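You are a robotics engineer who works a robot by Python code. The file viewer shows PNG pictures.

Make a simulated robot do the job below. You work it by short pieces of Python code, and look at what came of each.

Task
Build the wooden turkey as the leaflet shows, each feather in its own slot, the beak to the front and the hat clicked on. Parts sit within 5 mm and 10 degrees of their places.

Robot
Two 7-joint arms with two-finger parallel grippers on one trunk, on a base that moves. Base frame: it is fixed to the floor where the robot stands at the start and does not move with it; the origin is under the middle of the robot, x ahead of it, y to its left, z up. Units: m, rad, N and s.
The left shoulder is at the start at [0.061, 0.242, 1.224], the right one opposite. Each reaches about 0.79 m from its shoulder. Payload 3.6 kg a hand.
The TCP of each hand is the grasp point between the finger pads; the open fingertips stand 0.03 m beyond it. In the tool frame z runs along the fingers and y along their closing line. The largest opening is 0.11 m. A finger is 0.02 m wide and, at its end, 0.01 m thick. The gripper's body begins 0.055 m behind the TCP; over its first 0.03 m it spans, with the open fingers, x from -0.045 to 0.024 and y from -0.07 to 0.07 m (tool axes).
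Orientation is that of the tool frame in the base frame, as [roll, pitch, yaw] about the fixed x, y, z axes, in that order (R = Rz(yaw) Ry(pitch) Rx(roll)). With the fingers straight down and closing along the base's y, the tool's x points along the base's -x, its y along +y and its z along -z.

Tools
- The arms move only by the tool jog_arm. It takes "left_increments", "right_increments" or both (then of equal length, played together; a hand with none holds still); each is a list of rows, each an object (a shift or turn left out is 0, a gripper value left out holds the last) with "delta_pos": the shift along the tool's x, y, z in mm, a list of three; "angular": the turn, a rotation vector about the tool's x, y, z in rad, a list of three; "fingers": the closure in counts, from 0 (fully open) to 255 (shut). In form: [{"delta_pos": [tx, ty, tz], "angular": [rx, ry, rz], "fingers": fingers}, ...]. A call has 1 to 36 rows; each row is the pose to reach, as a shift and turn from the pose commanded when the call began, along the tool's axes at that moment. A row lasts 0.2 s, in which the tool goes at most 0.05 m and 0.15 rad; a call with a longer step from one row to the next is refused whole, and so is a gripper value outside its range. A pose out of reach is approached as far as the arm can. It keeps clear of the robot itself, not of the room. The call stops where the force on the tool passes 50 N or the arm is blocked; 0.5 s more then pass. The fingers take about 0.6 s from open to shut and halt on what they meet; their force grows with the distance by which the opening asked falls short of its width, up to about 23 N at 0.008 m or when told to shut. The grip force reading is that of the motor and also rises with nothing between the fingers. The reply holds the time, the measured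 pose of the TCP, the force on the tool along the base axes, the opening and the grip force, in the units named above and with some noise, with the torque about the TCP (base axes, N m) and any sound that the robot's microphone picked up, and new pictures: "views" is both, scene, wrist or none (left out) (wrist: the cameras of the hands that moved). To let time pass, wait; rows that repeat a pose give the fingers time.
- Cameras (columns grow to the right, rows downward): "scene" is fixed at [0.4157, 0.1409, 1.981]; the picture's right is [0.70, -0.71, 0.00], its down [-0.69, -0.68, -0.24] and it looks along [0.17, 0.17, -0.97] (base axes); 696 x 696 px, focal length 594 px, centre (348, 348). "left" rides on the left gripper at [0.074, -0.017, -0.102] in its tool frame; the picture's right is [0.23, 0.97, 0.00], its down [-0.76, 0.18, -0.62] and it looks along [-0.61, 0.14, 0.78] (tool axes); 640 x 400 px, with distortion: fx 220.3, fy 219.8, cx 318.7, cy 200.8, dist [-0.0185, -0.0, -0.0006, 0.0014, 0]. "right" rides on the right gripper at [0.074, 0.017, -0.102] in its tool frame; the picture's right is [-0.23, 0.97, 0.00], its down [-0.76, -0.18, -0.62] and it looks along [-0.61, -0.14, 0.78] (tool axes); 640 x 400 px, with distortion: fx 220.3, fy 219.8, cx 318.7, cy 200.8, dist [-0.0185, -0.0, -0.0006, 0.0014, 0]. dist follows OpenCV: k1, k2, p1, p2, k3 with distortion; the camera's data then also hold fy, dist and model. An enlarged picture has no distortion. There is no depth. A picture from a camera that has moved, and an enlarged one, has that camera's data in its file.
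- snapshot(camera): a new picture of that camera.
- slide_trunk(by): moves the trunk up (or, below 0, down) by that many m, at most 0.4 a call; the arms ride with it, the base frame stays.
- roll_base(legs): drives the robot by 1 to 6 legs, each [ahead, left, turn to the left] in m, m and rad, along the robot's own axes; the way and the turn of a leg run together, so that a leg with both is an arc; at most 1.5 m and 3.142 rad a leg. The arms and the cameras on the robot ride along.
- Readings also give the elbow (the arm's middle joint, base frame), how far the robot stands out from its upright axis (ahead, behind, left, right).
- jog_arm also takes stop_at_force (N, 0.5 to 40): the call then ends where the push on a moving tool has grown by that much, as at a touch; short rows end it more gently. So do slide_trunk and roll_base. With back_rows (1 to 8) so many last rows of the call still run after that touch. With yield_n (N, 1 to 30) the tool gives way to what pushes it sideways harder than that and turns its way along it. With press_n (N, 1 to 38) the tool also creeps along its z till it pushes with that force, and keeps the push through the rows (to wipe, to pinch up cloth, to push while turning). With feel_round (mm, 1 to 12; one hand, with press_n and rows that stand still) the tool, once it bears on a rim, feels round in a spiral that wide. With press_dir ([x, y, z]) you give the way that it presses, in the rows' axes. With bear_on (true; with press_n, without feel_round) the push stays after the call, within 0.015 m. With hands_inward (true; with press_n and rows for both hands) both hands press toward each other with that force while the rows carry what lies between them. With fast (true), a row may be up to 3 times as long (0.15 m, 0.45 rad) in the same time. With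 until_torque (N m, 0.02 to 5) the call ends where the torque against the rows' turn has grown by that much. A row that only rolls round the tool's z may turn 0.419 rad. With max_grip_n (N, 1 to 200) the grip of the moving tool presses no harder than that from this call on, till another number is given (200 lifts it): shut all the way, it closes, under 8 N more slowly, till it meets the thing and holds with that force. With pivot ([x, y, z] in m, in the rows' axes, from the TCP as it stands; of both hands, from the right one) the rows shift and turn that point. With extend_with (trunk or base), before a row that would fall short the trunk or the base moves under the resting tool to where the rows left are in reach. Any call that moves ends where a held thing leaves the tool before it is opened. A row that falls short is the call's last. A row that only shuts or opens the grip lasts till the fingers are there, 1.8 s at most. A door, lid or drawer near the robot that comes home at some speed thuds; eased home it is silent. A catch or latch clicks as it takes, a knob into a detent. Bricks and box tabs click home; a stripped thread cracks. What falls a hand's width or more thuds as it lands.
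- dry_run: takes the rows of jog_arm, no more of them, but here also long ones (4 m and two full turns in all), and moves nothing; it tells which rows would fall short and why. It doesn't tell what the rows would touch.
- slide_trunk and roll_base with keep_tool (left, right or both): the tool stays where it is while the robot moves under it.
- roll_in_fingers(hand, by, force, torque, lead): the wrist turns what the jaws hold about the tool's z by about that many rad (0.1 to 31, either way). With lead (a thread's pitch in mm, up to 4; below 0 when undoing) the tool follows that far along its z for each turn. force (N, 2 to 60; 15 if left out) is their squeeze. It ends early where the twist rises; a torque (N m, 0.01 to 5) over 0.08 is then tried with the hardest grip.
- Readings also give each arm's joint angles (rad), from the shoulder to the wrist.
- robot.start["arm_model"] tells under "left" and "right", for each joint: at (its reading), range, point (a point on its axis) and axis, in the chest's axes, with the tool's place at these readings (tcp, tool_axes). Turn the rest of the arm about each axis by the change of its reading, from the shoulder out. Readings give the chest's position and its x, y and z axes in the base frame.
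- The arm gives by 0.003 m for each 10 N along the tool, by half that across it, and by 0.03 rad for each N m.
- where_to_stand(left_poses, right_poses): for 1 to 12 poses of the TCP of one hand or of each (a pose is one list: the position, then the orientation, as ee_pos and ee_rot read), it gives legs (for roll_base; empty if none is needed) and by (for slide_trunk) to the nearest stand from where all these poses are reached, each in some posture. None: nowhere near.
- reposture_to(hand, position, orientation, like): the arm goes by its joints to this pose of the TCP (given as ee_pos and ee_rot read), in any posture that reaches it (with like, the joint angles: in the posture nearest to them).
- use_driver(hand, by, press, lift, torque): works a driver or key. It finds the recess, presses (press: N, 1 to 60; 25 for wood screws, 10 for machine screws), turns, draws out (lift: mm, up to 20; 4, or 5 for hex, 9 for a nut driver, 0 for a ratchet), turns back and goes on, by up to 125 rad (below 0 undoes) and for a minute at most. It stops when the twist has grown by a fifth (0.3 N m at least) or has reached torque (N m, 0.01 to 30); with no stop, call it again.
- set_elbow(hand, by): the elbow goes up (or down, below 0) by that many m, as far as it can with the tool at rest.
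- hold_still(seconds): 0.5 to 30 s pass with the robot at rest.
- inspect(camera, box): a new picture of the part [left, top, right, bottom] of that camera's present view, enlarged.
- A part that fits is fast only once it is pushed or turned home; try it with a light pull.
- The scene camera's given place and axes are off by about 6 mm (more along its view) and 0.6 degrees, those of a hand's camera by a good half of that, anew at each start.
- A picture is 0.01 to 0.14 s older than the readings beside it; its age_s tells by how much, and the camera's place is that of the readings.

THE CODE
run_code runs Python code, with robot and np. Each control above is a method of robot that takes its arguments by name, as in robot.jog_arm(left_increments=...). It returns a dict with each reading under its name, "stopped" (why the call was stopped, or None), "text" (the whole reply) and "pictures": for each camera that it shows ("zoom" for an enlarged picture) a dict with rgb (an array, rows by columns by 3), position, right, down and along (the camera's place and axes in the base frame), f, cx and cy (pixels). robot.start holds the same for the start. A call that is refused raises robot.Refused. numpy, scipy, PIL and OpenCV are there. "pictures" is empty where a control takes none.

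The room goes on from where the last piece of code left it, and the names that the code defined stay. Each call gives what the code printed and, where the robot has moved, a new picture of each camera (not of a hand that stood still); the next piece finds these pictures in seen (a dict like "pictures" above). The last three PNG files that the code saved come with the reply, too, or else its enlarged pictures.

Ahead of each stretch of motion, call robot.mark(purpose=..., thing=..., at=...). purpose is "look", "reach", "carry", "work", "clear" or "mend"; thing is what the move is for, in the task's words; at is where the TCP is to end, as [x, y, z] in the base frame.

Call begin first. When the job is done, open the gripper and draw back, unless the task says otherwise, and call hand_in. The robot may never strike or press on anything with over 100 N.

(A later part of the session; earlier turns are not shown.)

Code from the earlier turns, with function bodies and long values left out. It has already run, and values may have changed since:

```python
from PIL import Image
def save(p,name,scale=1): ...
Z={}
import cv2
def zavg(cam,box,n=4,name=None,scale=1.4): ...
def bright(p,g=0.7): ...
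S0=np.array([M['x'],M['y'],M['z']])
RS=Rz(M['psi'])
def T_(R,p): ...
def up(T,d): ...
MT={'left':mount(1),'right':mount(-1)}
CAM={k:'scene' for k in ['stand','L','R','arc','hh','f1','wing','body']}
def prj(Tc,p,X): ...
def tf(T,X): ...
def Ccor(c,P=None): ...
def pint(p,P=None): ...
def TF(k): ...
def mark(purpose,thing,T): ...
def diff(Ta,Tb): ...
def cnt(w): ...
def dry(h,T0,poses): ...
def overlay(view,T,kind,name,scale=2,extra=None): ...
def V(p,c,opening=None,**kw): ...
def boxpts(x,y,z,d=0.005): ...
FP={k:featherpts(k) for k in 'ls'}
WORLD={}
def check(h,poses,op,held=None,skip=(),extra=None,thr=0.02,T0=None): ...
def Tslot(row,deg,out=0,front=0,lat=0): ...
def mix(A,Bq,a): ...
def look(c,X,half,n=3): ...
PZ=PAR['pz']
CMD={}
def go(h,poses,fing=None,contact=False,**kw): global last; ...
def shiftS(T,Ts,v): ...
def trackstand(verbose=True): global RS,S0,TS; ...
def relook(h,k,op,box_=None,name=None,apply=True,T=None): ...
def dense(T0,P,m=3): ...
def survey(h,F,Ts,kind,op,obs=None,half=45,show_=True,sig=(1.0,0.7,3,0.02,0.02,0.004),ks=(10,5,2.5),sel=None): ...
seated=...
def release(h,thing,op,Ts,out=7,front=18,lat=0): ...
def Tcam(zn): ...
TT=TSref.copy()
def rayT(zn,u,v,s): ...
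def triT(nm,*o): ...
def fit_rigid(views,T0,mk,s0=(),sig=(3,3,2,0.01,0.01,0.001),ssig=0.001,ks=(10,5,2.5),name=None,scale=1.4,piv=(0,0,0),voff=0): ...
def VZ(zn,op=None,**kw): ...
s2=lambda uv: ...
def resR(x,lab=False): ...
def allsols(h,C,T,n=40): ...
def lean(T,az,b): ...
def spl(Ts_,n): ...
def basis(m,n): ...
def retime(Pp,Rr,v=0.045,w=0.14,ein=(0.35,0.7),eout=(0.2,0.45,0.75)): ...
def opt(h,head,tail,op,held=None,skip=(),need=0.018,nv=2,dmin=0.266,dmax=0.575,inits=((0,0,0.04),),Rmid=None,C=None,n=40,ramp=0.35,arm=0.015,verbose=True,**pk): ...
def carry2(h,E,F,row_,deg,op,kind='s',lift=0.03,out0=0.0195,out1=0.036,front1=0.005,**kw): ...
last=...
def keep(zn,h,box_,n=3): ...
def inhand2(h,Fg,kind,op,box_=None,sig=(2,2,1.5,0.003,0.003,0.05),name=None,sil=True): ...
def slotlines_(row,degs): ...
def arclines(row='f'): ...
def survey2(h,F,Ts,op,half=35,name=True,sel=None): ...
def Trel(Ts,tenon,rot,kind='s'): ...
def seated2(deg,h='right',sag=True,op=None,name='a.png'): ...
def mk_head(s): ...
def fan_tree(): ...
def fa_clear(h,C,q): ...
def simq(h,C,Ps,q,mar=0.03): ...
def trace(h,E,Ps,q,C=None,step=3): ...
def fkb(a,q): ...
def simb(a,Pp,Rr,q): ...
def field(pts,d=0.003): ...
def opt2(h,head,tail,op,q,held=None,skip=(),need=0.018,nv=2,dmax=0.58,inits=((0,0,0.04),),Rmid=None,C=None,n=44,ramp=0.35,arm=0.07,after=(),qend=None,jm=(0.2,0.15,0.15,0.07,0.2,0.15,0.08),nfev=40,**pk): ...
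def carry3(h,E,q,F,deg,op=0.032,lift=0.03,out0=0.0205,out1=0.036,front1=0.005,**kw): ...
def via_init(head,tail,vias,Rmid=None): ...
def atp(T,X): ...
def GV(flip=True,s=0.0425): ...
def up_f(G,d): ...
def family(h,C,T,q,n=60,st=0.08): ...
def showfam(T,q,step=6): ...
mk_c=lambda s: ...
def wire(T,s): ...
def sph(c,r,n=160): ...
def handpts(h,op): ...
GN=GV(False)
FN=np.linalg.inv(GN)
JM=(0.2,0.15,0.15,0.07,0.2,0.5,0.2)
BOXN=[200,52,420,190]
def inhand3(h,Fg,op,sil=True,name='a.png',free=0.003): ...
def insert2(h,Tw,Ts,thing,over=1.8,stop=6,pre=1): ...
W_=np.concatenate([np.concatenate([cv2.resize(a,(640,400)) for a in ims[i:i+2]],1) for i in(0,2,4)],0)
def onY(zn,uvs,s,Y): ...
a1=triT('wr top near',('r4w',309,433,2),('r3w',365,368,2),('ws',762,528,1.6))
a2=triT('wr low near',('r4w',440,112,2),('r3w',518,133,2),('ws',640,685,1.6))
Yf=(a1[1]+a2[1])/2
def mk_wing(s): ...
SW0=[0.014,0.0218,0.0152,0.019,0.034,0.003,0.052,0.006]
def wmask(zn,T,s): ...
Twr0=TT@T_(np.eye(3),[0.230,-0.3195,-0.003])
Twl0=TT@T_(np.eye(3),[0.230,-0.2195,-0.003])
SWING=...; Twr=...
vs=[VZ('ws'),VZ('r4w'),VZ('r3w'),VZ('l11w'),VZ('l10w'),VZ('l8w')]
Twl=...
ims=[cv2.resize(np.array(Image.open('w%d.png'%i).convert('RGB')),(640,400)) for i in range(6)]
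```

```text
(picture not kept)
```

```python
SWING=np.array([0.0138,0.0218,0.016,0.0189,0.034,0.003,0.052,0.0058])
def wingpts(d=0.002):
    o=[]
    for z in np.arange(-0.013,0.0521,d):
        w=0.01 if z<0 else np.interp(z,[0,.016,.034,.052],[.014,.022,.019,.003]); o+=[[x,y,z] for x in np.linspace(-w,w,max(2,int(2*w/d)+1)) for y in(-.003,.003)]
    return np.array(o)
WINGP=wingpts(); Twr=TT@T_(np.eye(3),[0.2302,-0.3199,-0.004]); Twl=TT@T_(np.eye(3),[0.230,-0.2198,-0.004])
WORLD['wr']=tf(Twr,WINGP); WORLD['wl']=tf(Twl,WINGP); WORLD['holder']=tf(TT,boxpts((0.21,0.25),(-0.34,-0.2),(-0.018,-0.004),0.0025))
print(((WORLD['body']-S0)@RS).min(0).round(3),((WORLD['body']-S0)@RS).max(0).round(3))
for k in ['g2','c3']:
    Tf=up(TF(k),0.0024); WORLD[k]=tf(up(TF(k),0.0016),FP['s']); print(k,end=' '); check('right',[Tf@GN],0.04,skip=[k],thr=0.03)
E=CMD['right']; qnow=np.array(last['right_joint angles']); Tf=up(TF('g2'),0.0024); Tg=Tf@GN
P=opt2('right',[E,shiftS(E,Tslot('f',30),[22,-8,3])],[up(Tg,0.05),up(Tg,0.0012)],0.04,qnow,skip=['g2'],inits=[((-0.05,0.03,0.1),(0,0.03,0.12)),((-0.08,-0.02,0.04),(-0.05,0.0,0.04))],jm=JM)
qe=trace('right',E,P,qnow,step=4); check('right',dense(E,P,2),0.04,skip=['g2'],thr=0.015); dry('right',E,P)
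Q=carry3('right',Tg,qe,FN,-30,skip=['g2'],nv=3,n=50,inits=[((0,0,0.04),(-0.04,-0.02,0.04),(-0.05,-0.02,0.04))],out0=0.0205,out1=0.04,front1=0.008,jm=JM)
trace('right',Tg,Q+[Tslot('f',-30,0)@GN],qe,step=4); check('right',dense(Tg,Q,2),0.032,held=tf(FN,FP['s']),skip=['g2'],thr=0.015)
dry('right',E,P[1::2]+[P[-1]]+Q+[Tslot('f',-30,-0.002)@GN,Tslot('f',-30,0.007,0.018)@GN])
```

```text
[ 0.047 -0.398 -0.018] [ 0.107 -0.338  0.035]
g2 clear(1 rows) 0:fing-holder 11,fing-table 0,body-wr 22
c3 clear(1 rows) 0:fing-holder 1,fing-table 0,body-wr 17
opt 123.5 rows 64.0 L 1.558 turn 8.61 wrist 0.259..0.488 short 0.0005 arm 0.069 margins [0.66 0.08 0.8  0.06 1.49 0.41 0.55] qend [ 1.03 -0.02  1.07  1.45  0.07 -2.38 -0.84]
opt 31.0 rows 15.8 L 0.508 turn 1.70 wrist 0.260..0.488 short 0.0017 arm 0.068 margins [1.49 0.58 1.24 0.07 1.02 0.43 1.29] qend [ 0.67  1.09 -0.49  1.45  1.82 -1.99  0.17]
rows 16 err 0.0000 margin [1.49 0.6  1.26 0.07 1.02 0.43 1.33] arm axis to fan 0.158 max step 0.24
   [-0.026  0.039  0.112] [ 0.7   0.2  -1.31  1.95 -0.03 -2.44  1.67] elbow [-0.13 -0.24  0.06] fan 0.165
   [-0.022 -0.107  0.068] [ 0.45  0.65 -1.08  2.44  0.35 -2.38  1.59] elbow [-0.13 -0.4   0.07] fan 0.216
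   [ 0.041 -0.212  0.035] [ 0.38  1.03 -0.62  2.38  1.07 -2.1   1.3 ] elbow [-0.12 -0.49  0.15] fan 0.161
   [ 0.143 -0.315  0.044] [ 0.57  1.21 -0.46  1.77  1.77 -1.89  0.41] elbow [-0.1  -0.51  0.22] fan 0.229
   [ 0.171 -0.344  0.011] [ 0.67  1.09 -0.49  1.45  1.81 -2.    0.17] elbow [-0.08 -0.48  0.2 ] fan 0.257
clear(32 rows) 5:fing-post 13 | 14:fing-table 14 | 15:fing-table 12 | 16:fing-table 12 | 17:fing-table 13 | 18:fing-table 15 | 28:fing-holder 13 | 29:fing-holder 11,fing-table 10 | 30:fing-holder 11,fing-table 6 | 31:fing-holder 11,fing-table 2
dry 16 every row is in reach
opt 35.6 rows 19.6 L 0.456 turn 2.40 wrist 0.260..0.488 short 0.0014 arm 0.070 margins [1.27 0.72 1.53 0.07 1.02 0.62 0.59] qend [ 0.31  0.32 -1.03  2.15 -0.56 -2.03  2.39]
rows 22 err 0.0000 margin [1.27 0.72 1.56 0.07 1.02 0.62 0.6 ] arm axis to fan 0.149 max step 0.18
   [ 0.17  -0.34   0.025] [ 0.67  1.11 -0.49  1.49  1.84 -2.01  0.22] elbow [-0.08 -0.49  0.2 ] fan 0.258
   [ 0.137 -0.264  0.052] [ 0.49  1.18 -0.45  2.    1.42 -1.72  0.81] elbow [-0.1  -0.51  0.2 ] fan 0.181
   [ 0.137 -0.267  0.058] [ 0.27  1.15 -0.42  2.19  0.8  -1.68  1.35] elbow [-0.13 -0.52  0.18] fan 0.153
   [ 0.072 -0.227  0.078] [ 0.13  0.82 -0.5   2.39  0.22 -2.02  1.83] elbow [-0.17 -0.47  0.09] fan 0.171
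   [-0.046 -0.117  0.113] [ 0.17  0.35 -0.95  2.37 -0.46 -2.24  2.16] elbow [-0.23 -0.35  0.02] fan 0.227
   [-0.005 -0.055  0.114] [ 0.34  0.36 -0.99  2.18 -0.51 -2.01  2.36] elbow [-0.19 -0.33  0.03] fan 0.175
   [-0.005 -0.045  0.096] [ 0.34  0.33 -1.01  2.1  -0.54 -1.99  2.41] elbow [-0.19 -0.33  0.02] fan 0.168
clear(42 rows) 0:fing-holder 12,fing-table 7,held-table 7 | 1:fing-holder 12,fing-table 14,held-table 14 | 28:fing-in-72 13 | 29:fing-in-72 14 | 37:held-inf-60 14 | 38:held-inf-60 12 | 39:held-arcf 12 | 40:held-arcf 8 | 41:held-arcf 4
dry 32 every row is in reach
at 181 s; pictures: scene
```

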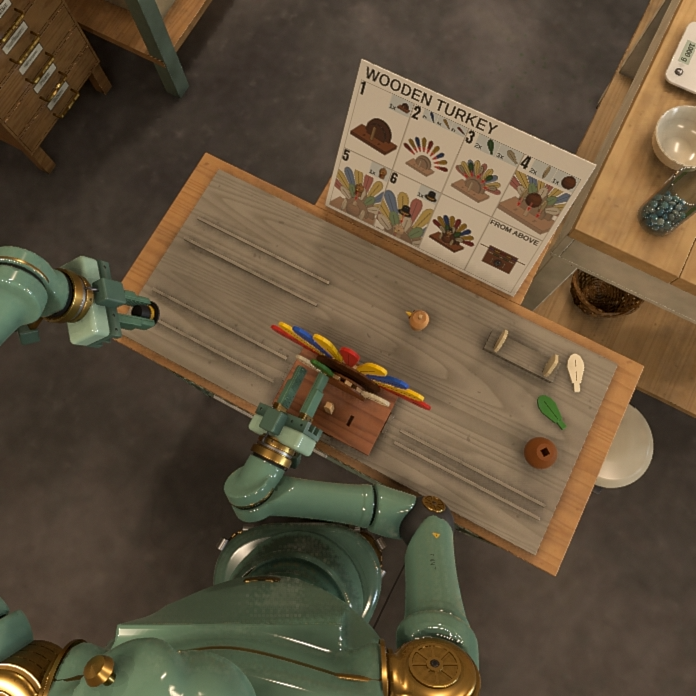

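```python
mark('reach','green feather',Tg); r=go('right',P,{3:cnt(0.040)}); print('predicted',qe.round(2))
Tf=relook('right','g2',0.040,box_=BOXN,name='a.png',T=Tf); print((np.linalg.inv(TT)@Tf)[:3,3]*1000,'to grasp',diff(CMD['right'],Tf@GN))
```

```text
t 184.6 stop None pos [0.7858, -0.0035, 0.9225] F [1.3, 0.8, 0.2] Tq [0.01, 0.0, -0.01] open 0.04 grip 0.1 q [0.677, 1.1, -0.518, 1.449, 1.815, -1.977, 0.166]
    ["right joints allow a turn about the tool's z of: [2.793, -3.142]"]
   F tool [-1.  -1.1 -0.2]
   reading - estimate: ee [-0.3 -0.  -0.   0.5  0.5 -0.3] cam [-1.1 -0.2 -0.3 -0.3  0.4  0.4] fk [ 0.5 -0.9  0.5  2.   1.1  1.3]
predicted [ 0.67  1.09 -0.49  1.45  1.81 -2.    0.17]
fit d(mm,mrad) [ 0.25 -1.22 -0.51  1.15  0.83  3.34] sd [0.09 0.03 0.15 2.71 2.44 0.91] n [201] mad [0.28]
[ 153.4169 -381.4622  -14.983 ] to grasp [-0.2 -1.4  1.8 -1.3  0.4 -3.2]
at 185 s; pictures: scene, right, a.png
```

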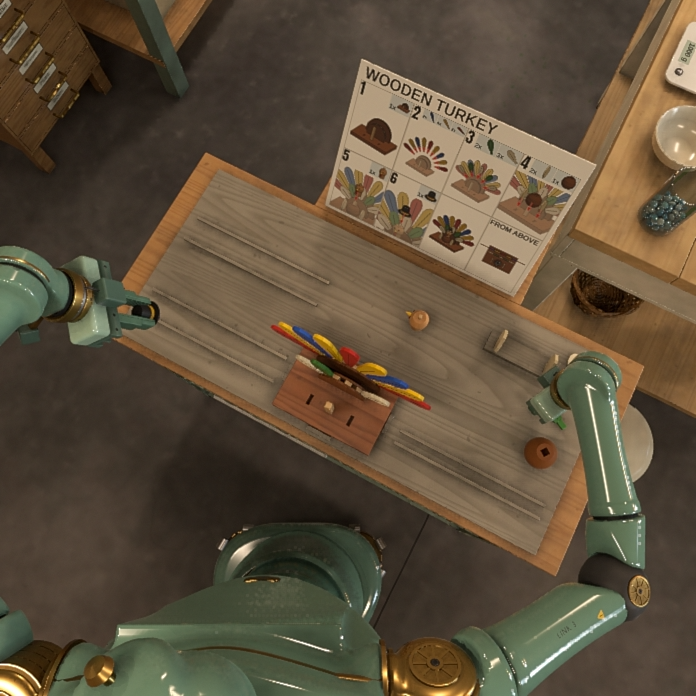

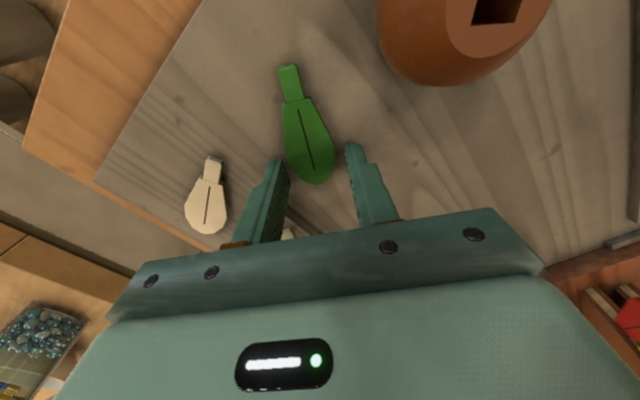

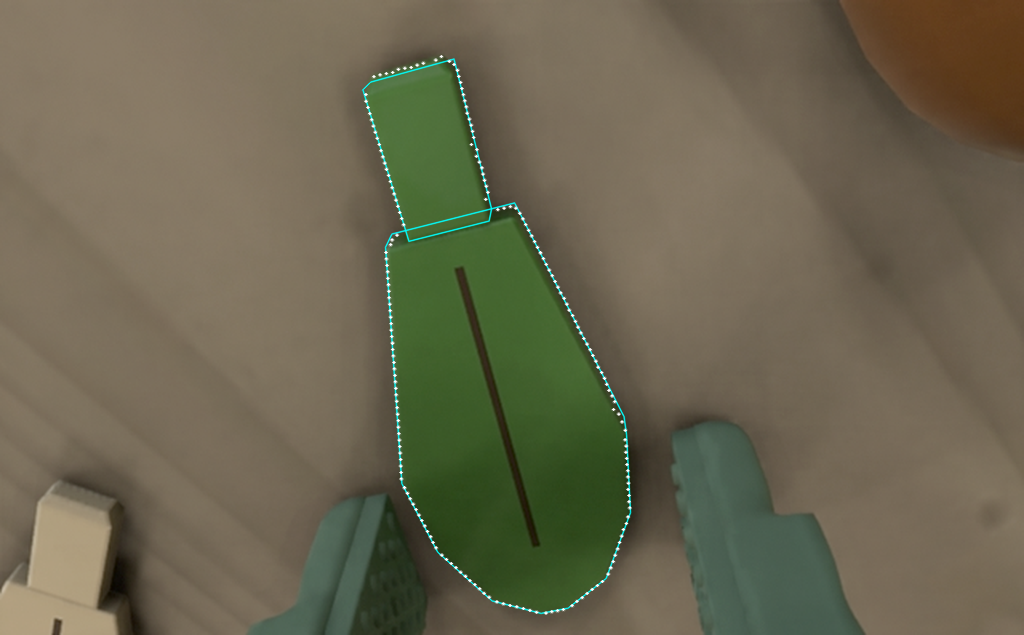

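```python
keep('r8b','right',[360,0,560,125]); keep('r8c','right',[150,140,290,250])
Tg=up(Tf@GN,0.0003)
r=go('right',[mix(CMD['right'],Tg,0.8),Tg,Tg],{2:255},contact=True); del WORLD['g2']
F=inhand3('right',np.linalg.inv(CMD['right'])@Tf,r['right_opening'],free=0.012)
E=CMD['right']; qnow=np.array(last['right_joint angles']); Fi=np.linalg.inv(F)
Q=carry3('right',E,qnow,F,-30,nv=2,n=44,inits=[((0,0.0,0.04),(-0.05,-0.03,0.04)),((0,0.03,0.1),(0,0.03,0.12))],out0=0.0205,out1=0.045,front1=0.010,jm=(0.2,0.15,0.15,0.06,0.2,0.45,0.25),need=0.02)
trace('right',E,Q,qnow,step=2); check('right',dense(E,Q,2),0.032,held=tf(F,FP['s']),thr=0.016)
tl2=[Tslot('f',-30,-0.002)@Fi,Tslot('f',-30,0.007,0.018)@Fi]
for dx in (0,-0.008):
    dry('right',E,[T_(np.eye(3),RS[:,0]*dx*np.sin(np.pi*i/(len(Q)-1))**0.5)@T for i,T in enumerate(Q)]+tl2)
```

```text
t 185.4 stop None pos [0.7867, -0.0049, 0.9228] F [-1.0, 0.3, 0.8] Tq [0.02, -0.01, -0.01] open 0.0302 grip 22.9 q [0.681, 1.094, -0.518, 1.44, 1.812, -1.977, 0.161]
    ["right joints allow a turn about the tool's z of: [2.793, -3.142]"]
   F tool [-0.1  1.  -0.8]
   reading - estimate: ee [ 1.2  0.2 -1.8  1.7  0.2  2.9] cam [-0.1 -0.2 -0.1  3.8  1.3  3.1] fk [ 1.   1.1 -1.3  2.2 -1.2  4.8]
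fit d(mm,mrad) [  0.26  -0.23  -0.45 -15.84  12.37   2.98] sd [ 0.09  0.04  0.29  9.65 11.63  2.17] n [176] mad [0.35]
vs plan [  0.3  -0.3  -0.4 -15.8  12.4   3. ]
opt 218.3 rows 17.7 L 0.397 turn 2.16 wrist 0.248..0.492 short 0.0199 arm 0.079 margins [1.32 0.68 1.62 0.02 1.03 0.87 0.69] qend [ 0.22  0.28 -0.94  2.14 -0.72 -1.86  2.29]
opt 37.4 rows 19.6 L 0.634 turn 2.20 wrist 0.257..0.492 short 0.0011 arm 0.064 margins [1.71 0.83 1.28 0.06 0.97 0.45 0.23] qend [ 0.56  0.43 -1.29  2.14 -0.19 -2.41  2.76]
rows 20 err 0.0000 margin [1.74 0.87 1.31 0.06 0.97 0.46 0.27] arm axis to fan 0.160 max step 0.22
   [ 0.171 -0.341  0.025] [ 0.7   1.11 -0.52  1.47  1.84 -2.    0.19] elbow [-0.08 -0.49  0.2 ] fan 0.261
   [ 0.152 -0.305  0.087] [ 0.7   1.22 -0.48  1.74  1.9  -1.95  0.44] elbow [-0.09 -0.51  0.23] fan 0.260
   [ 0.125 -0.25   0.15 ] [ 0.75  1.26 -0.45  2.02  1.84 -1.89  0.76] elbow [-0.09 -0.51  0.25] fan 0.257
   [ 0.096 -0.183  0.198] [ 0.87  1.16 -0.48  2.24  1.71 -1.92  1.12] elbow [-0.07 -0.49  0.24] fan 0.253
   [ 0.067 -0.11   0.235] [ 1.01  0.96 -0.6   2.39  1.51 -2.05  1.49] elbow [-0.04 -0.43  0.21] fan 0.249
   [ 0.039 -0.042  0.259] [ 1.06  0.7  -0.76  2.45  1.21 -2.21  1.78] elbow [-0.02 -0.36  0.19] fan 0.208
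   [ 0.016 -0.008  0.256] [ 1.    0.53 -0.94  2.46  0.79 -2.3   1.98] elbow [-0.04 -0.31  0.15] fan 0.166
   [ 0.    -0.014  0.222] [ 0.88  0.48 -1.12  2.43  0.36 -2.35  2.21] elbow [-0.06 -0.3   0.12] fan 0.164
   [-0.008 -0.045  0.165] [ 0.7   0.5  -1.23  2.34  0.02 -2.39  2.5 ] elbow [-0.1  -0.33  0.08] fan 0.188
   [-0.008 -0.057  0.121] [ 0.59  0.48 -1.25  2.2  -0.14 -2.39  2.71] elbow [-0.12 -0.33  0.06] fan 0.181
   [-0.006 -0.055  0.113] [ 0.59  0.47 -1.26  2.16 -0.15 -2.38  2.73] elbow [-0.12 -0.33  0.06] fan 0.175
clear(40 rows) 0:fing-holder 11,fing-table 8,held-table 6 | 1:fing-holder 11,fing-table 15,held-table 14 | 37:held-arcf 12 | 38:held-arcf 8 | 39:held-arcf 4
dry 22 every row is in reach
dry 22 every row is in reach
at 185 s; pictures: scene, right, a.png
```

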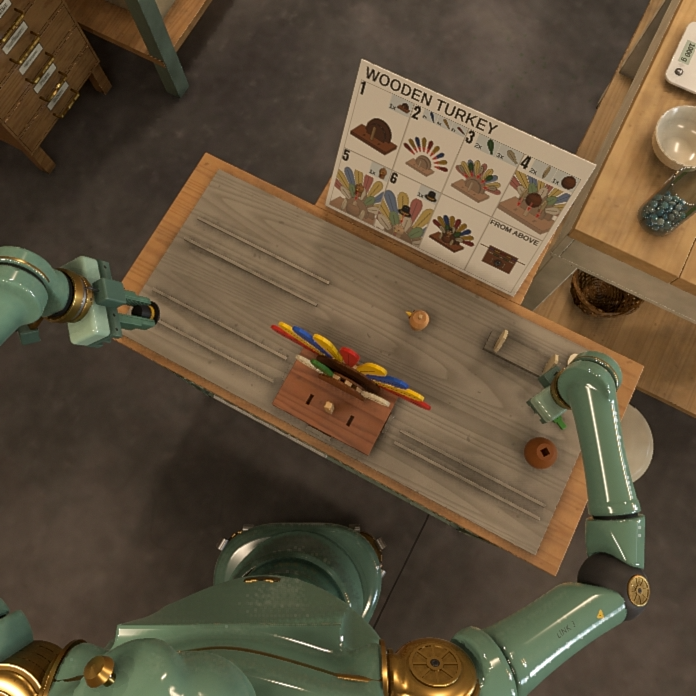

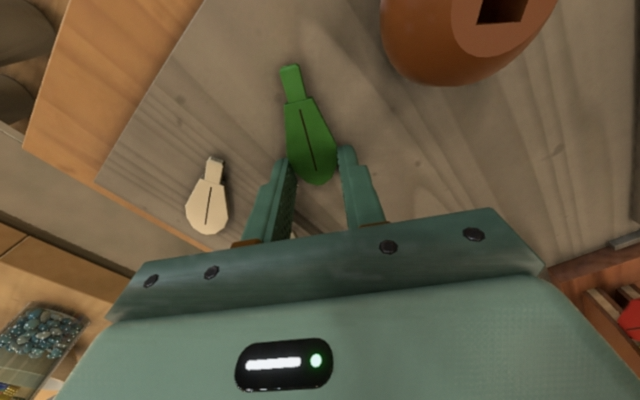

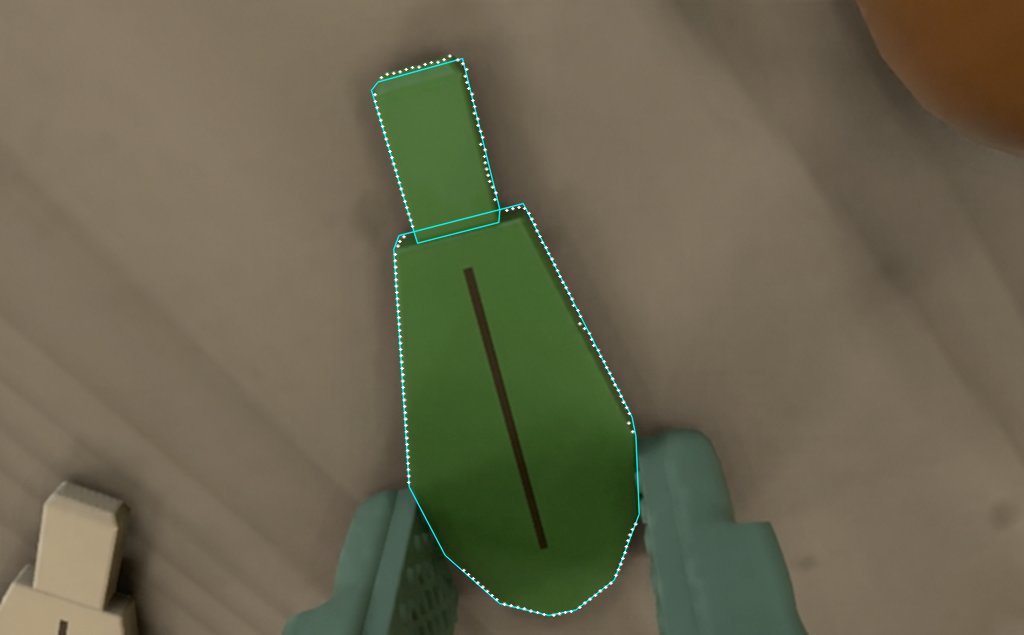

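```python
trackstand()
Ts=Tslot('f',-30); Qs=[shiftS(T,Ts,[0,0,1.6*(i/(len(Q)-1))**2]) for i,T in enumerate(Q)]
mark('carry','green feather',Qs[-1]); r=go('right',Qs)
Tw,_=survey('right',F,Ts,'s',0.030,None,half=30,sig=(1.0,0.7,2,0.08,0.04,0.005))
p=zavg('right',[200,30,420,168],n=3); v=V(p,'right',0.03); v['Tc']=CMD['right']@MT['right']@Ccor('right'); overlay(v,CMD['right']@F,'s','b.png',1.8,slotlines_('f',[-30,0])+arclines())
```

```text
stand moved (mm,mm,mrad) [ 0.89  0.51 -0.94] n 7 mad 0.34
t 189.8 stop None pos [0.5286, 0.2191, 1.0242] F [-0.6, 0.3, 0.7] Tq [0.0, 0.04, -0.01] open 0.0302 grip 23.0 q [0.511, 0.445, -1.183, 2.169, -0.281, -2.274, 2.616]
    ["right joints allow a turn about the tool's z of: [1.047, -6.109]"]
   F tool [-0.4  0.8 -0.5]
   reading - estimate: ee [ 0.  -0.  -1.6  2.4 -3.9 -1.2] cam [-1.6  0.8  1.2  0.5 -4.7 -3.5] fk [-0.5 -0.2 -1.4  1.3 -3.7 -0.3]
chain tenon(out,lat,front) [4.45 0.06 1.65] rot [0.4 0.  0. ]
fit d(mm,mrad) [ -0.32   0.35  -1.25  24.43 -23.71   0.94] sd [0.95 0.5  0.18 2.61 1.12 2.  ] n [75] mad [0.19]
scene tenon(out,lat,front) [ 4.14  0.38 -0.7 ] rot [ 24.8 -23.7   0.9]
at 190 s; pictures: scene, right, ovs.png, b.png
```

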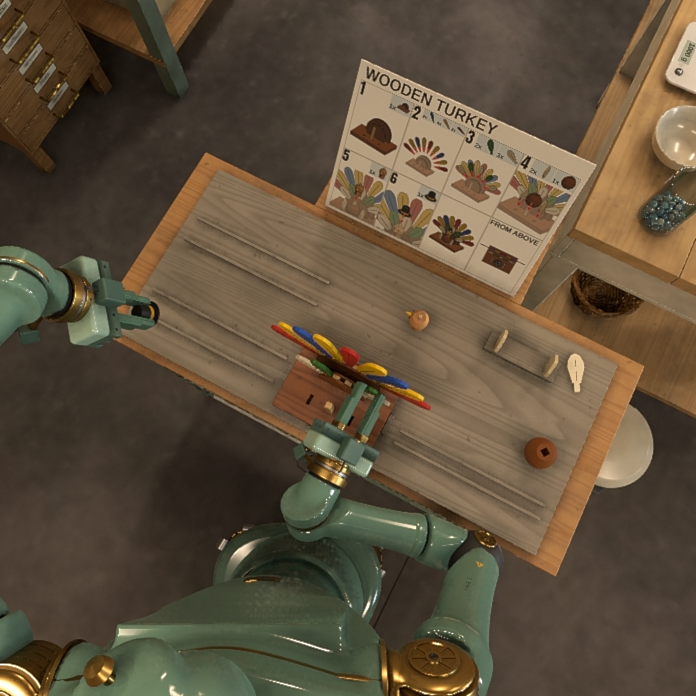

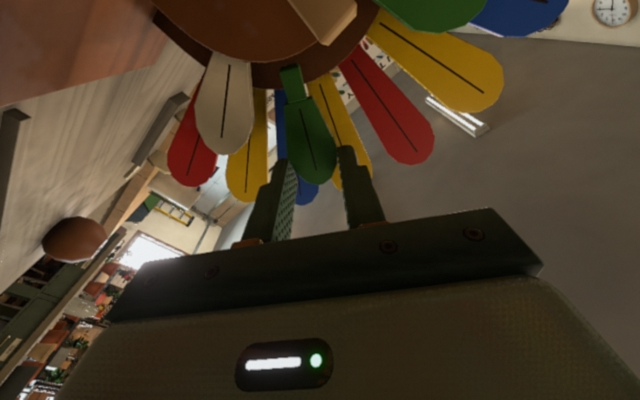

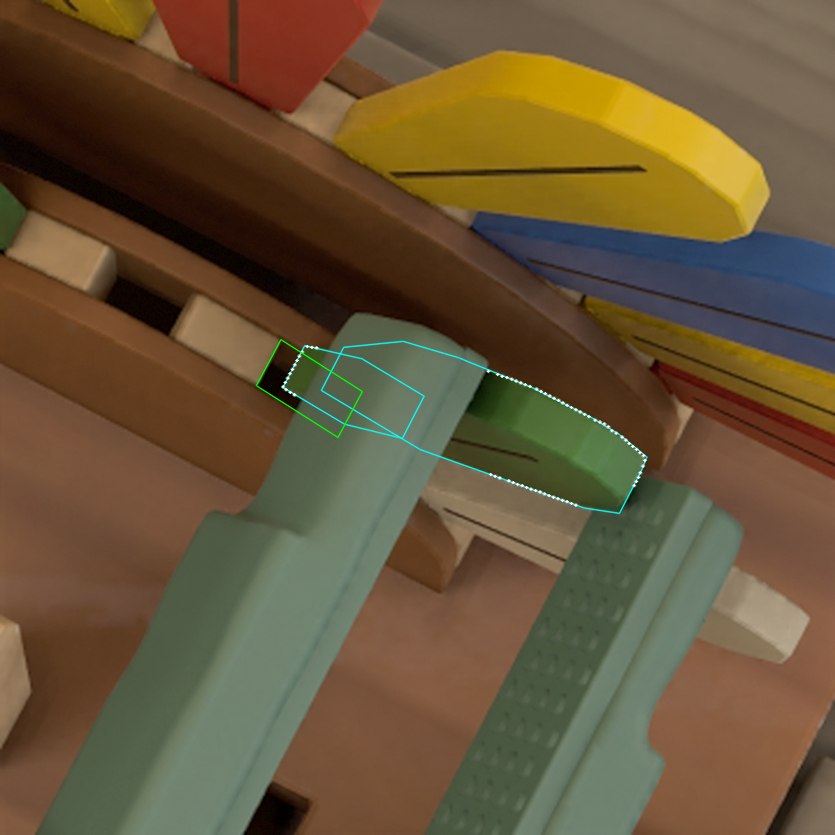

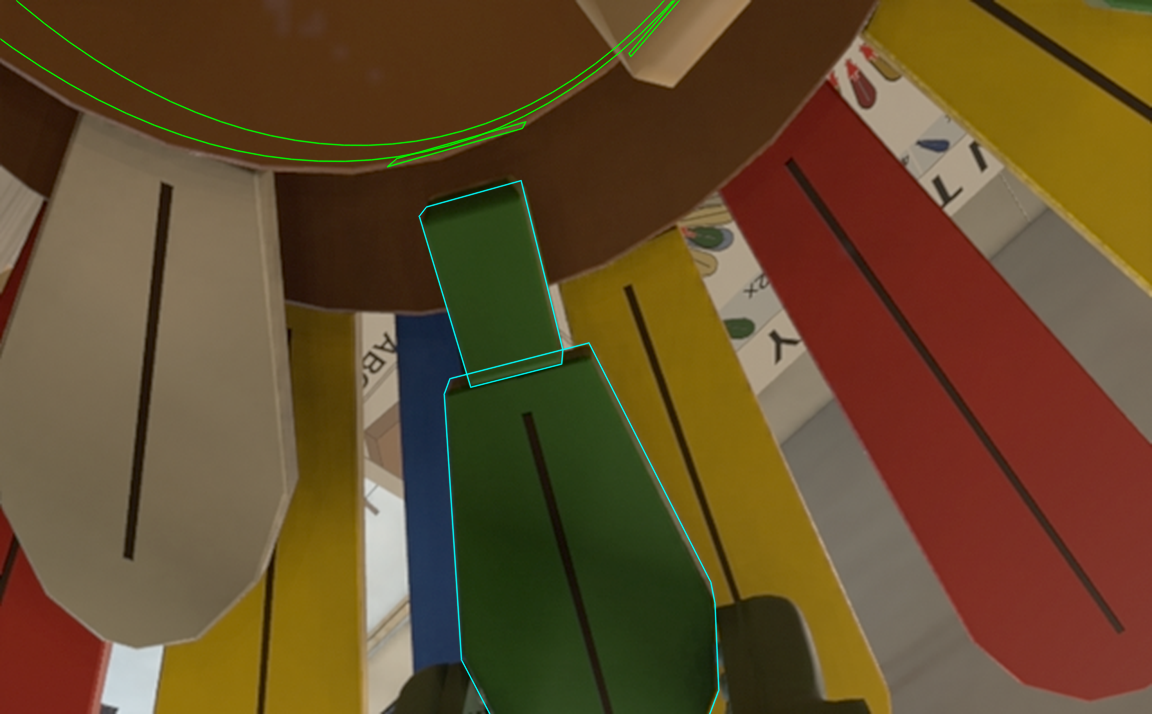

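```python
Tw=Trel(Ts,[3.9,0.25,-0.75],[22,-22,1]); Fm=np.linalg.inv(CMD['right'])@Tw
check('right',[Tslot('f',-30,o)@np.linalg.inv(Fm) for o in(0.008,0,-0.0023)],0.030,thr=0.02)
E=CMD['right']
if dry('right',E,[Tslot('f',-30,*o)@np.linalg.inv(Fm) for o in((0.018,),(0.008,),(-0.0023,),(0.007,0.018))]):
    r,Fm,d=insert2('right',Tw,Ts,'green feather')
    save(bright(zavg('right',[170,52,410,202],n=2)),'a.png',1.8)
```

```text
clear(3 rows) 0:fing-inf-60 11 | 1:fing-inf-60 5 | 2:fing-inf-60 4
dry 4 every row is in reach
t 191.6 stop None pos [0.527, 0.2302, 1.0063] F [-0.1, -0.9, 2.0] Tq [0.05, -0.01, 0.0] open 0.0302 grip 23.3 q [0.496, 0.407, -1.176, 2.101, -0.288, -2.251, 2.634]
    ["right joints allow a turn about the tool's z of: [1.047, -6.283]"]
   F tool [-2.1  0.3 -0.4]
   reading - estimate: ee [-0.6  0.3 -0.4  0.9 -5.3 -1.8] cam [-0.3 -0.3  0.5  0.7 -7.5 -2.5] fk [-1.6 -1.  -0.8  1.5 -6.9 -1.5]
   shoulder from rim (reading) [-1.7 -0.1 -0.3] force in slot axes [2.1 0.3 0.4]
at 192 s; pictures: scene, right, a.png
```

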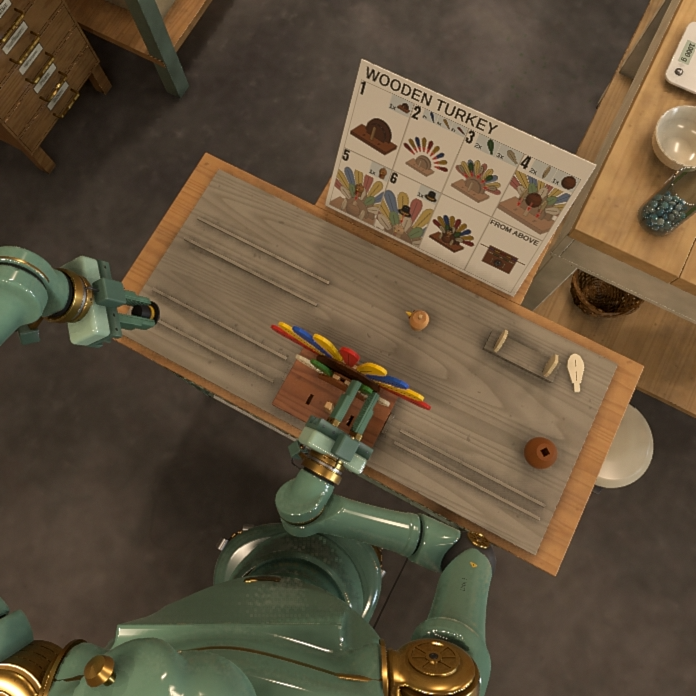

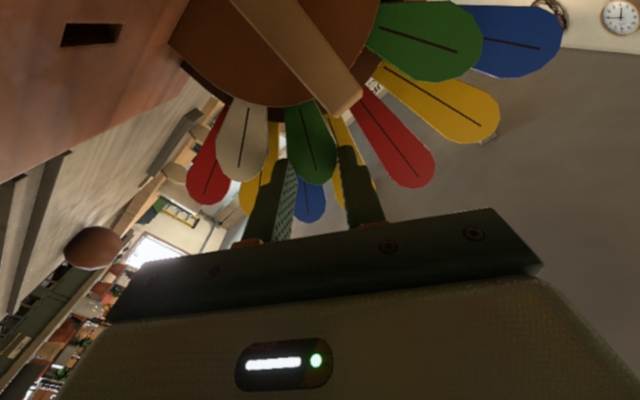

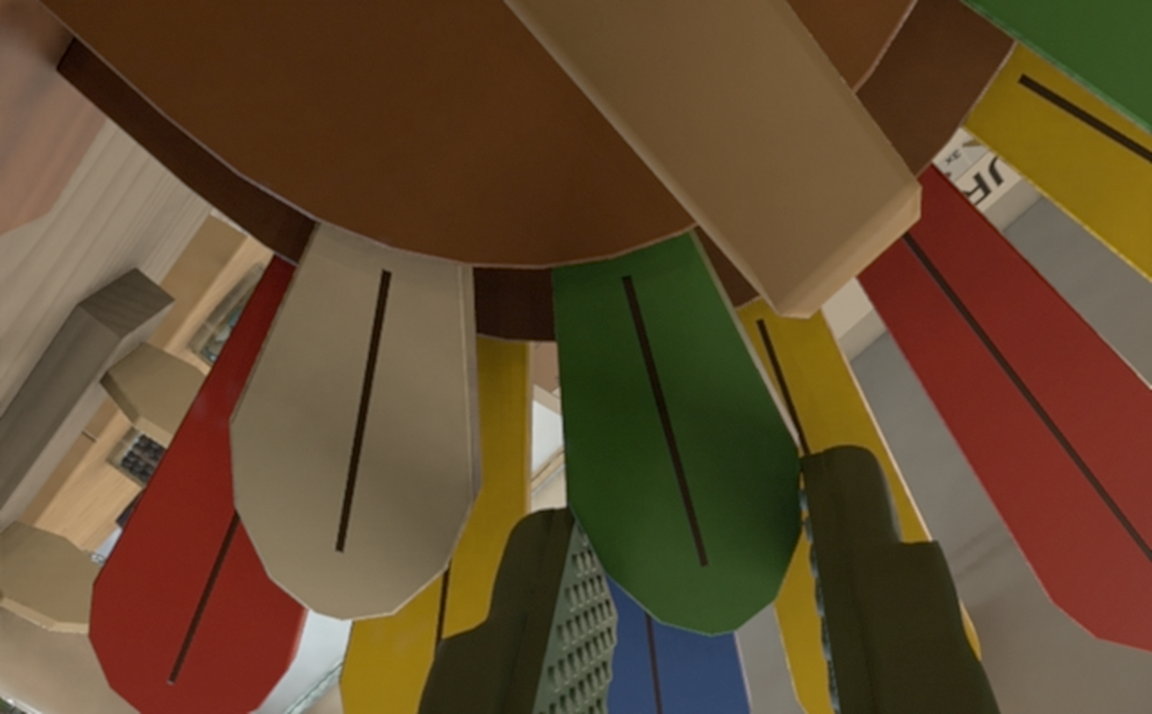

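```python
r=release('right','green feather',0.0375,Ts,out=5,front=18); trackstand()
Tin=seated('f',-30,None,True,half=35,h='right'); WORLD['inf-30']=tf(Tin,FP['s'])
GN3=GV(False,0.0445); FN3=np.linalg.inv(GN3)
Tf=up(TF('c3'),0.002); Tg=Tf@GN3
for op in (0.036,0.038): check('right',[Tg],op,skip=['c3'],thr=0.02)
for op in (0.030,0.036): check('right',[Tslot('f',0,-0.002)@GN3],op,thr=0.02)
E=CMD['right']; qnow=np.array(last['right_joint angles'])
JM2=(0.2,0.15,0.15,0.06,0.2,0.4,0.25)
P=opt2('right',[E,shiftS(E,Tslot('f',-30),[20,0,6])],[up(Tg,0.07),up(Tg,0.019)],0.037,qnow,skip=['c3'],inits=[((0,0.06,0.12),(0,0.05,0.12)),((-0.1,-0.03,0.0),(-0.05,0.0,0.03))],jm=JM2,dmax=0.59,need=0.02)
qe=trace('right',E,P,qnow,step=3); check('right',dense(E,P,2),0.037,skip=['c3'],thr=0.015); dry('right',E,P+[Tg])
```

```text
t 193.0 stop None pos [0.5101, 0.2232, 1.0094] F [0.7, -0.3, -0.5] Tq [0.01, -0.04, 0.0] open 0.0379 grip 0.1 q [0.461, 0.386, -1.19, 2.136, -0.319, -2.285, 2.618]
    ["right joints allow a turn about the tool's z of: [0.873, -6.109]"]
   F tool [ 0.2 -0.7  0.6]
   reading - estimate: ee [ 0.7  0.2 -0.6 -1.3 -3.  -1.5] cam [ 1.   0.4  0.9  1.  -4.9 -1.3] fk [-0.1 -0.9 -1.5  0.7 -3.8 -2.6]
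stand moved (mm,mm,mrad) [0.89 0.54 0.5 ] n 7 mad 0.28
fit d(mm,mrad) [ 0.83 -0.09 -0.22  9.32 -8.67  8.38] sd [0.95 0.32 0.12 2.5  2.78 9.15] n [100] mad [0.24]
f -30 tenon(out,lat,front) [-15.27   0.28  -0.29] rot [  9.1  -8.9 -51.6]
clear(1 rows) 0:fing-holder 2,fing-table 0,body-wr 17
clear(1 rows) 0:fing-holder 2,fing-table 0,body-wr 17
clear(1 rows) 0:fing-inf-30 4
clear(1 rows) 0:fing-inf-30 2
opt 37.5 rows 18.1 L 0.558 turn 1.94 wrist 0.257..0.587 short 0.0019 arm 0.060 margins [1.62 0.79 1.38 0.06 1.24 0.53 0.38] qend [ 1.18  0.81 -0.63  0.65  1.56 -1.96  0.34]
opt 36.9 rows 18.3 L 0.545 turn 2.01 wrist 0.258..0.587 short 0.0014 arm 0.060 margins [1.37 0.79 1.38 0.06 1.37 0.4  0.38] qend [ 1.13  0.74 -0.37  0.65  1.38 -2.04  0.33]
rows 18 err 0.0000 margin [1.37 0.8  1.4  0.06 1.37 0.4  0.42] arm axis to fan 0.152 max step 0.24
   [-0.029 -0.058  0.107] [ 0.44  0.4  -1.17  2.2  -0.29 -2.31  2.58] elbow [-0.16 -0.33  0.04] fan 0.197
   [-0.016 -0.154  0.095] [ 0.23  0.5  -0.86  2.42 -0.   -2.46  2.38] elbow [-0.2  -0.39  0.04] fan 0.214
   [ 0.093 -0.23   0.106] [ 0.3   0.75 -0.36  2.36  0.69 -2.31  2.02] elbow [-0.15 -0.44  0.09] fan 0.157
   [ 0.209 -0.291  0.118] [ 0.58  0.92 -0.25  1.89  1.14 -2.07  1.48] elbow [-0.09 -0.46  0.16] fan 0.201
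   [ 0.266 -0.336  0.107] [ 0.89  0.88 -0.29  1.33  1.4  -2.11  0.93] elbow [-0.05 -0.43  0.19] fan 0.270
   [ 0.272 -0.361  0.058] [ 1.11  0.77 -0.34  0.78  1.45 -2.15  0.47] elbow [-0.02 -0.38  0.21] fan 0.267
   [ 0.272 -0.364  0.029] [ 1.13  0.74 -0.37  0.65  1.38 -2.04  0.33] elbow [-0.02 -0.37  0.21] fan 0.258
clear(36 rows) 8:fing-in-54 14 | 33:fing-wr 14 | 34:fing-holder 10 | 35:fing-holder 6
dry 19 every row is in reach
at 193 s; pictures: scene, right, seat0.png
```

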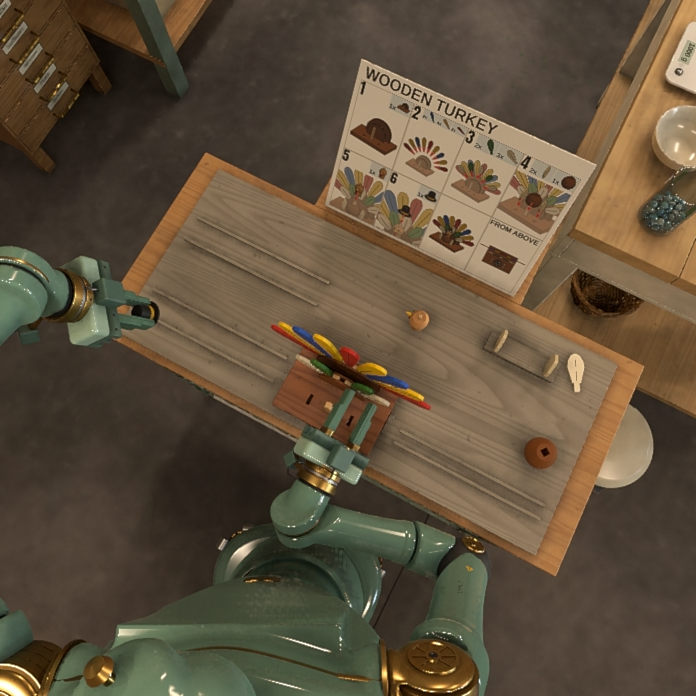

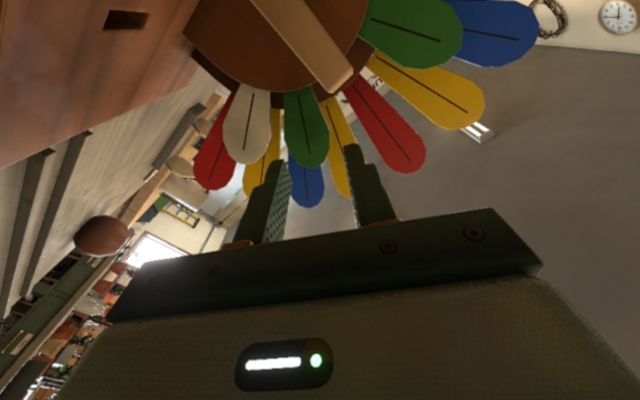

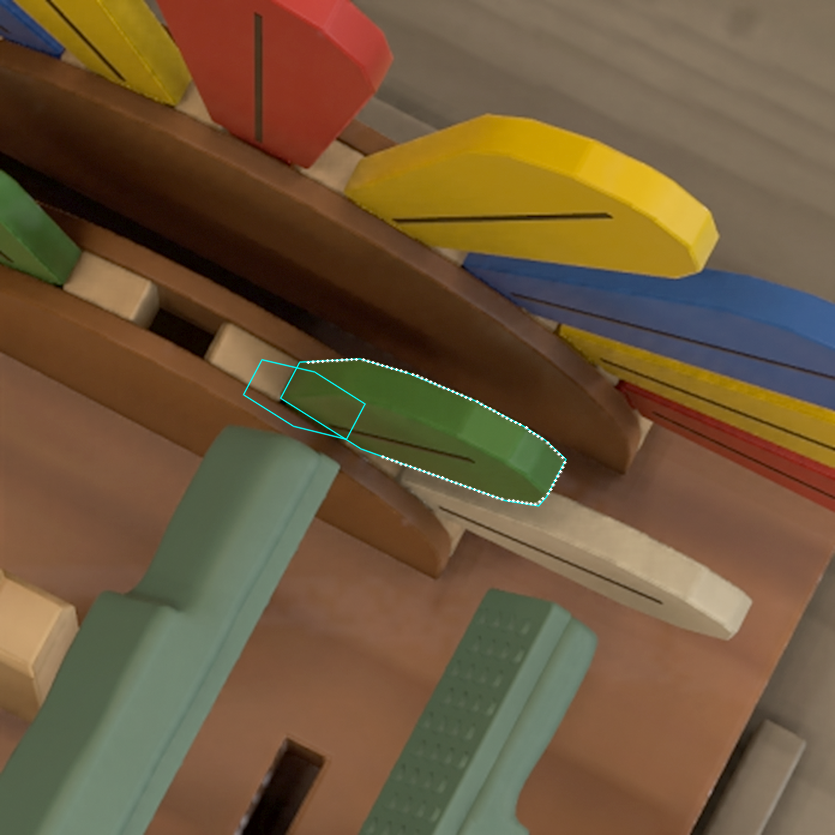

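```python
mark('reach','cream feather',Tg); r=go('right',P,{3:cnt(0.0365)}); print('predicted',qe.round(2))
Tf=relook('right','c3',0.0365,box_=[190,25,420,169],name='a.png',T=Tf); print((np.linalg.inv(TT)@Tf)[:3,3]*1000,'to grasp',diff(CMD['right'],Tf@GN3))
p=zavg('right',[270,60,470,185],n=3); v=V(p,'right'); v['Tc']=CMD['right']@MT['right']@Ccor('right'); Tg=Tf@GN3; w=0.0365/2
fl=[tf(Tg,[[-.0095,s*w,PZ],[.0095,s*w,PZ],[.0095,s*(w+.0105),PZ],[-.0095,s*(w+.0105),PZ],[-.0095,s*w,PZ]]) for s in(1,-1)]
overlay(v,Tf,'s','b.png',1.8,fl+[tf(TT,[[.21,-.3395,z],[.2496,-.3395,z],[.2496,-.2,z]]) for z in(-0.004,-0.018)])
```

```text
t 197.1 stop None pos [0.8889, 0.0065, 0.9397] F [0.6, -0.7, 0.1] Tq [0.02, -0.02, -0.02] open 0.036 grip 0.2 q [1.107, 0.735, -0.309, 0.67, 1.353, -2.073, 0.344]
    ["right joints allow a turn about the tool's z of: [2.618, -3.316]"]
   F tool [ 0.  -0.9 -0.1]
   reading - estimate: ee [ 0.2 -0.9  0.1  1.2 -1.  -3.6] cam [ 0.1 -0.6  0.4  1.8  1.2 -1.3] fk [ 1.6 -1.6 -0.1 -0.1  0.7  0.2]
predicted [ 1.13  0.74 -0.37  0.65  1.38 -2.04  0.33]
fit d(mm,mrad) [ 1.57  0.49  0.6  -0.   -0.03  1.99] sd [0.13 0.05 0.39 2.   2.   1.34] n [0] mad [None]
[ 234.2631 -381.0947  -14.2969] to grasp [-1.6  0.6 18.4 -0.4 -0.  -2.6]
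at 197 s; pictures: scene, right, a.png, b.png
```

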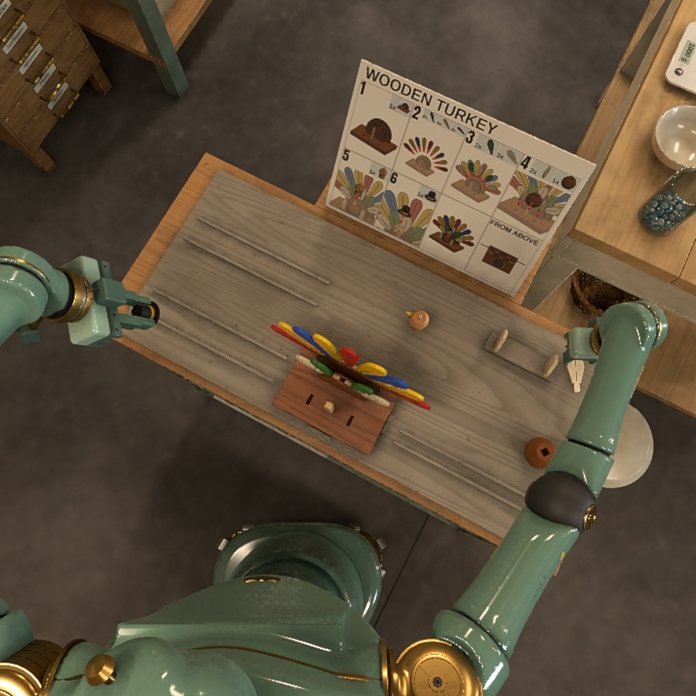

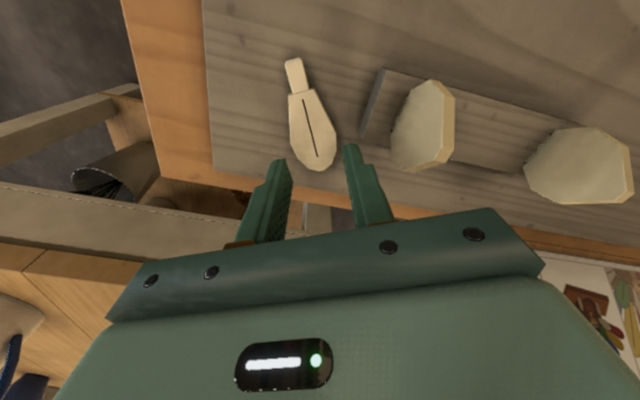

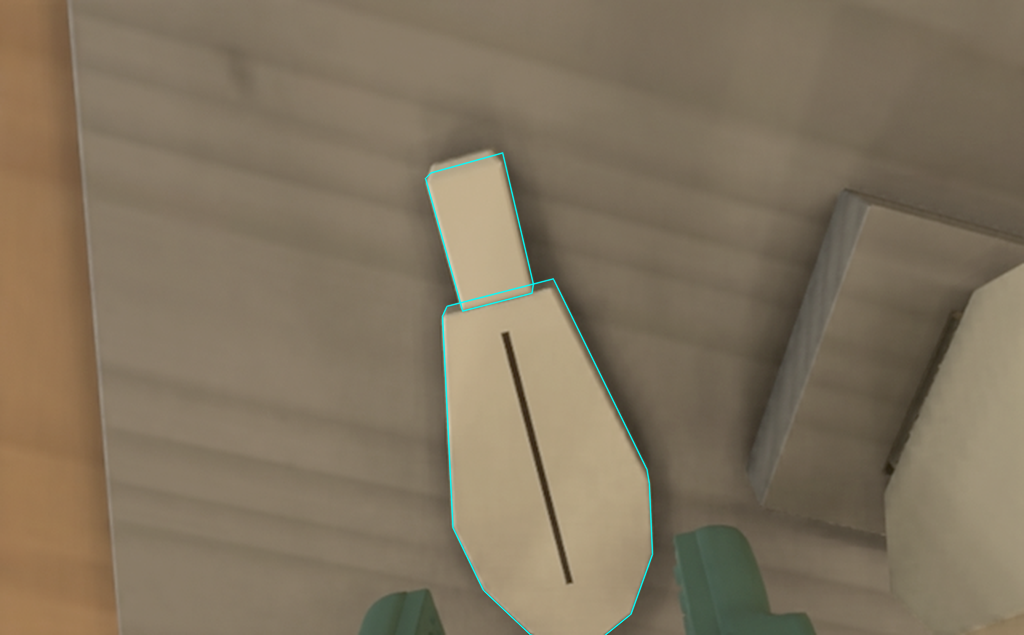

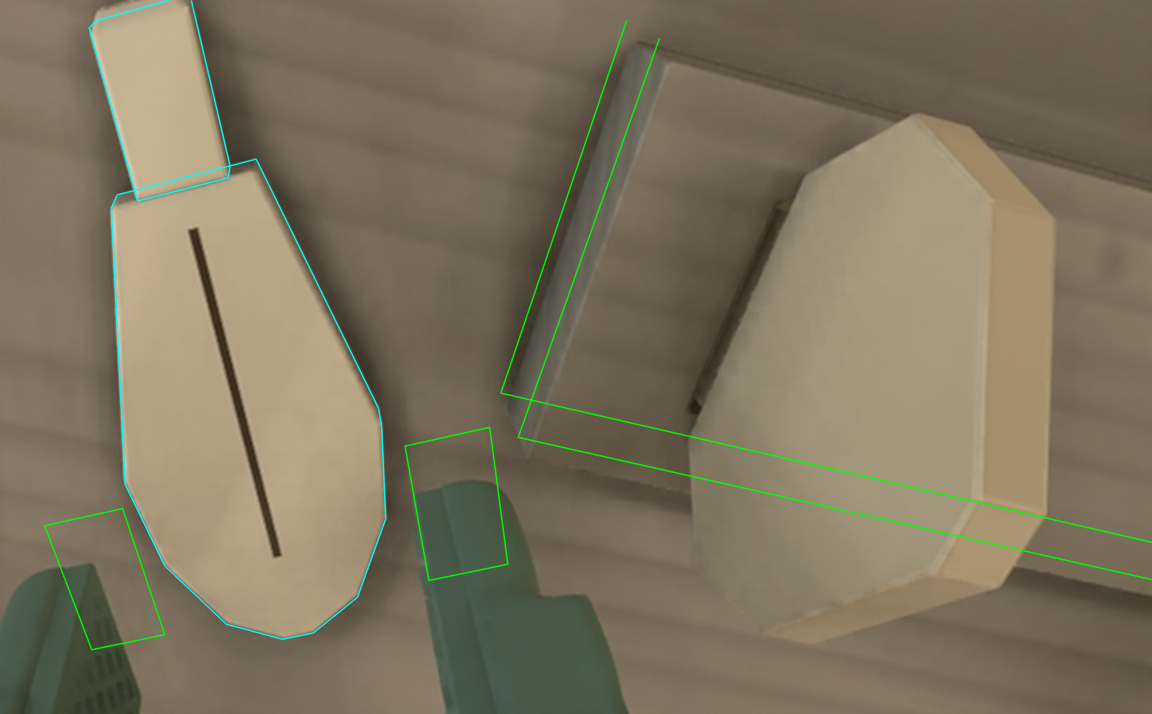

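```python
keep('r9w','right',[360,60,640,235])
Tg=Tf@T_(np.eye(3),[0,-0.0004,-0.0002])@GN3
r=go('right',[up(Tg,0.012),up(Tg,0.004),up(Tg,0.0006),Tg,Tg],{4:255},contact=True,stop_at_force=12); del WORLD['c3']
FN=FN3
F=inhand3('right',np.linalg.inv(CMD['right'])@Tf,r['right_opening'],sil=False)
```

```text
t 198.8 stop None pos [0.8892, 0.008, 0.9212] F [0.2, -1.0, 1.0] Tq [0.02, 0.01, -0.02] open 0.0294 grip 22.9 q [1.11, 0.717, -0.326, 0.607, 1.307, -1.99, 0.281]
    ["right joints allow a turn about the tool's z of: [2.793, -3.316]"]
   F tool [ 0.5 -0.9 -1. ]
   reading - estimate: ee [ 0.6 -0.3 -0.   2.6  2.   4. ] cam [ 0.3 -0.1 -0.9  0.5  0.5  3. ] fk [ 2.3 -1.4 -0.7  1.4  2.4  1.1]
fit d(mm,mrad) [ 0.22 -0.68 -1.22  0.    0.16  3.12] sd [0.12 0.05 0.32 3.   3.01 1.21] n [0] mad [None]
vs plan [ 0.2 -0.4 -1.   0.   0.2  3.1]
at 199 s; pictures: scene, right, a.png
```

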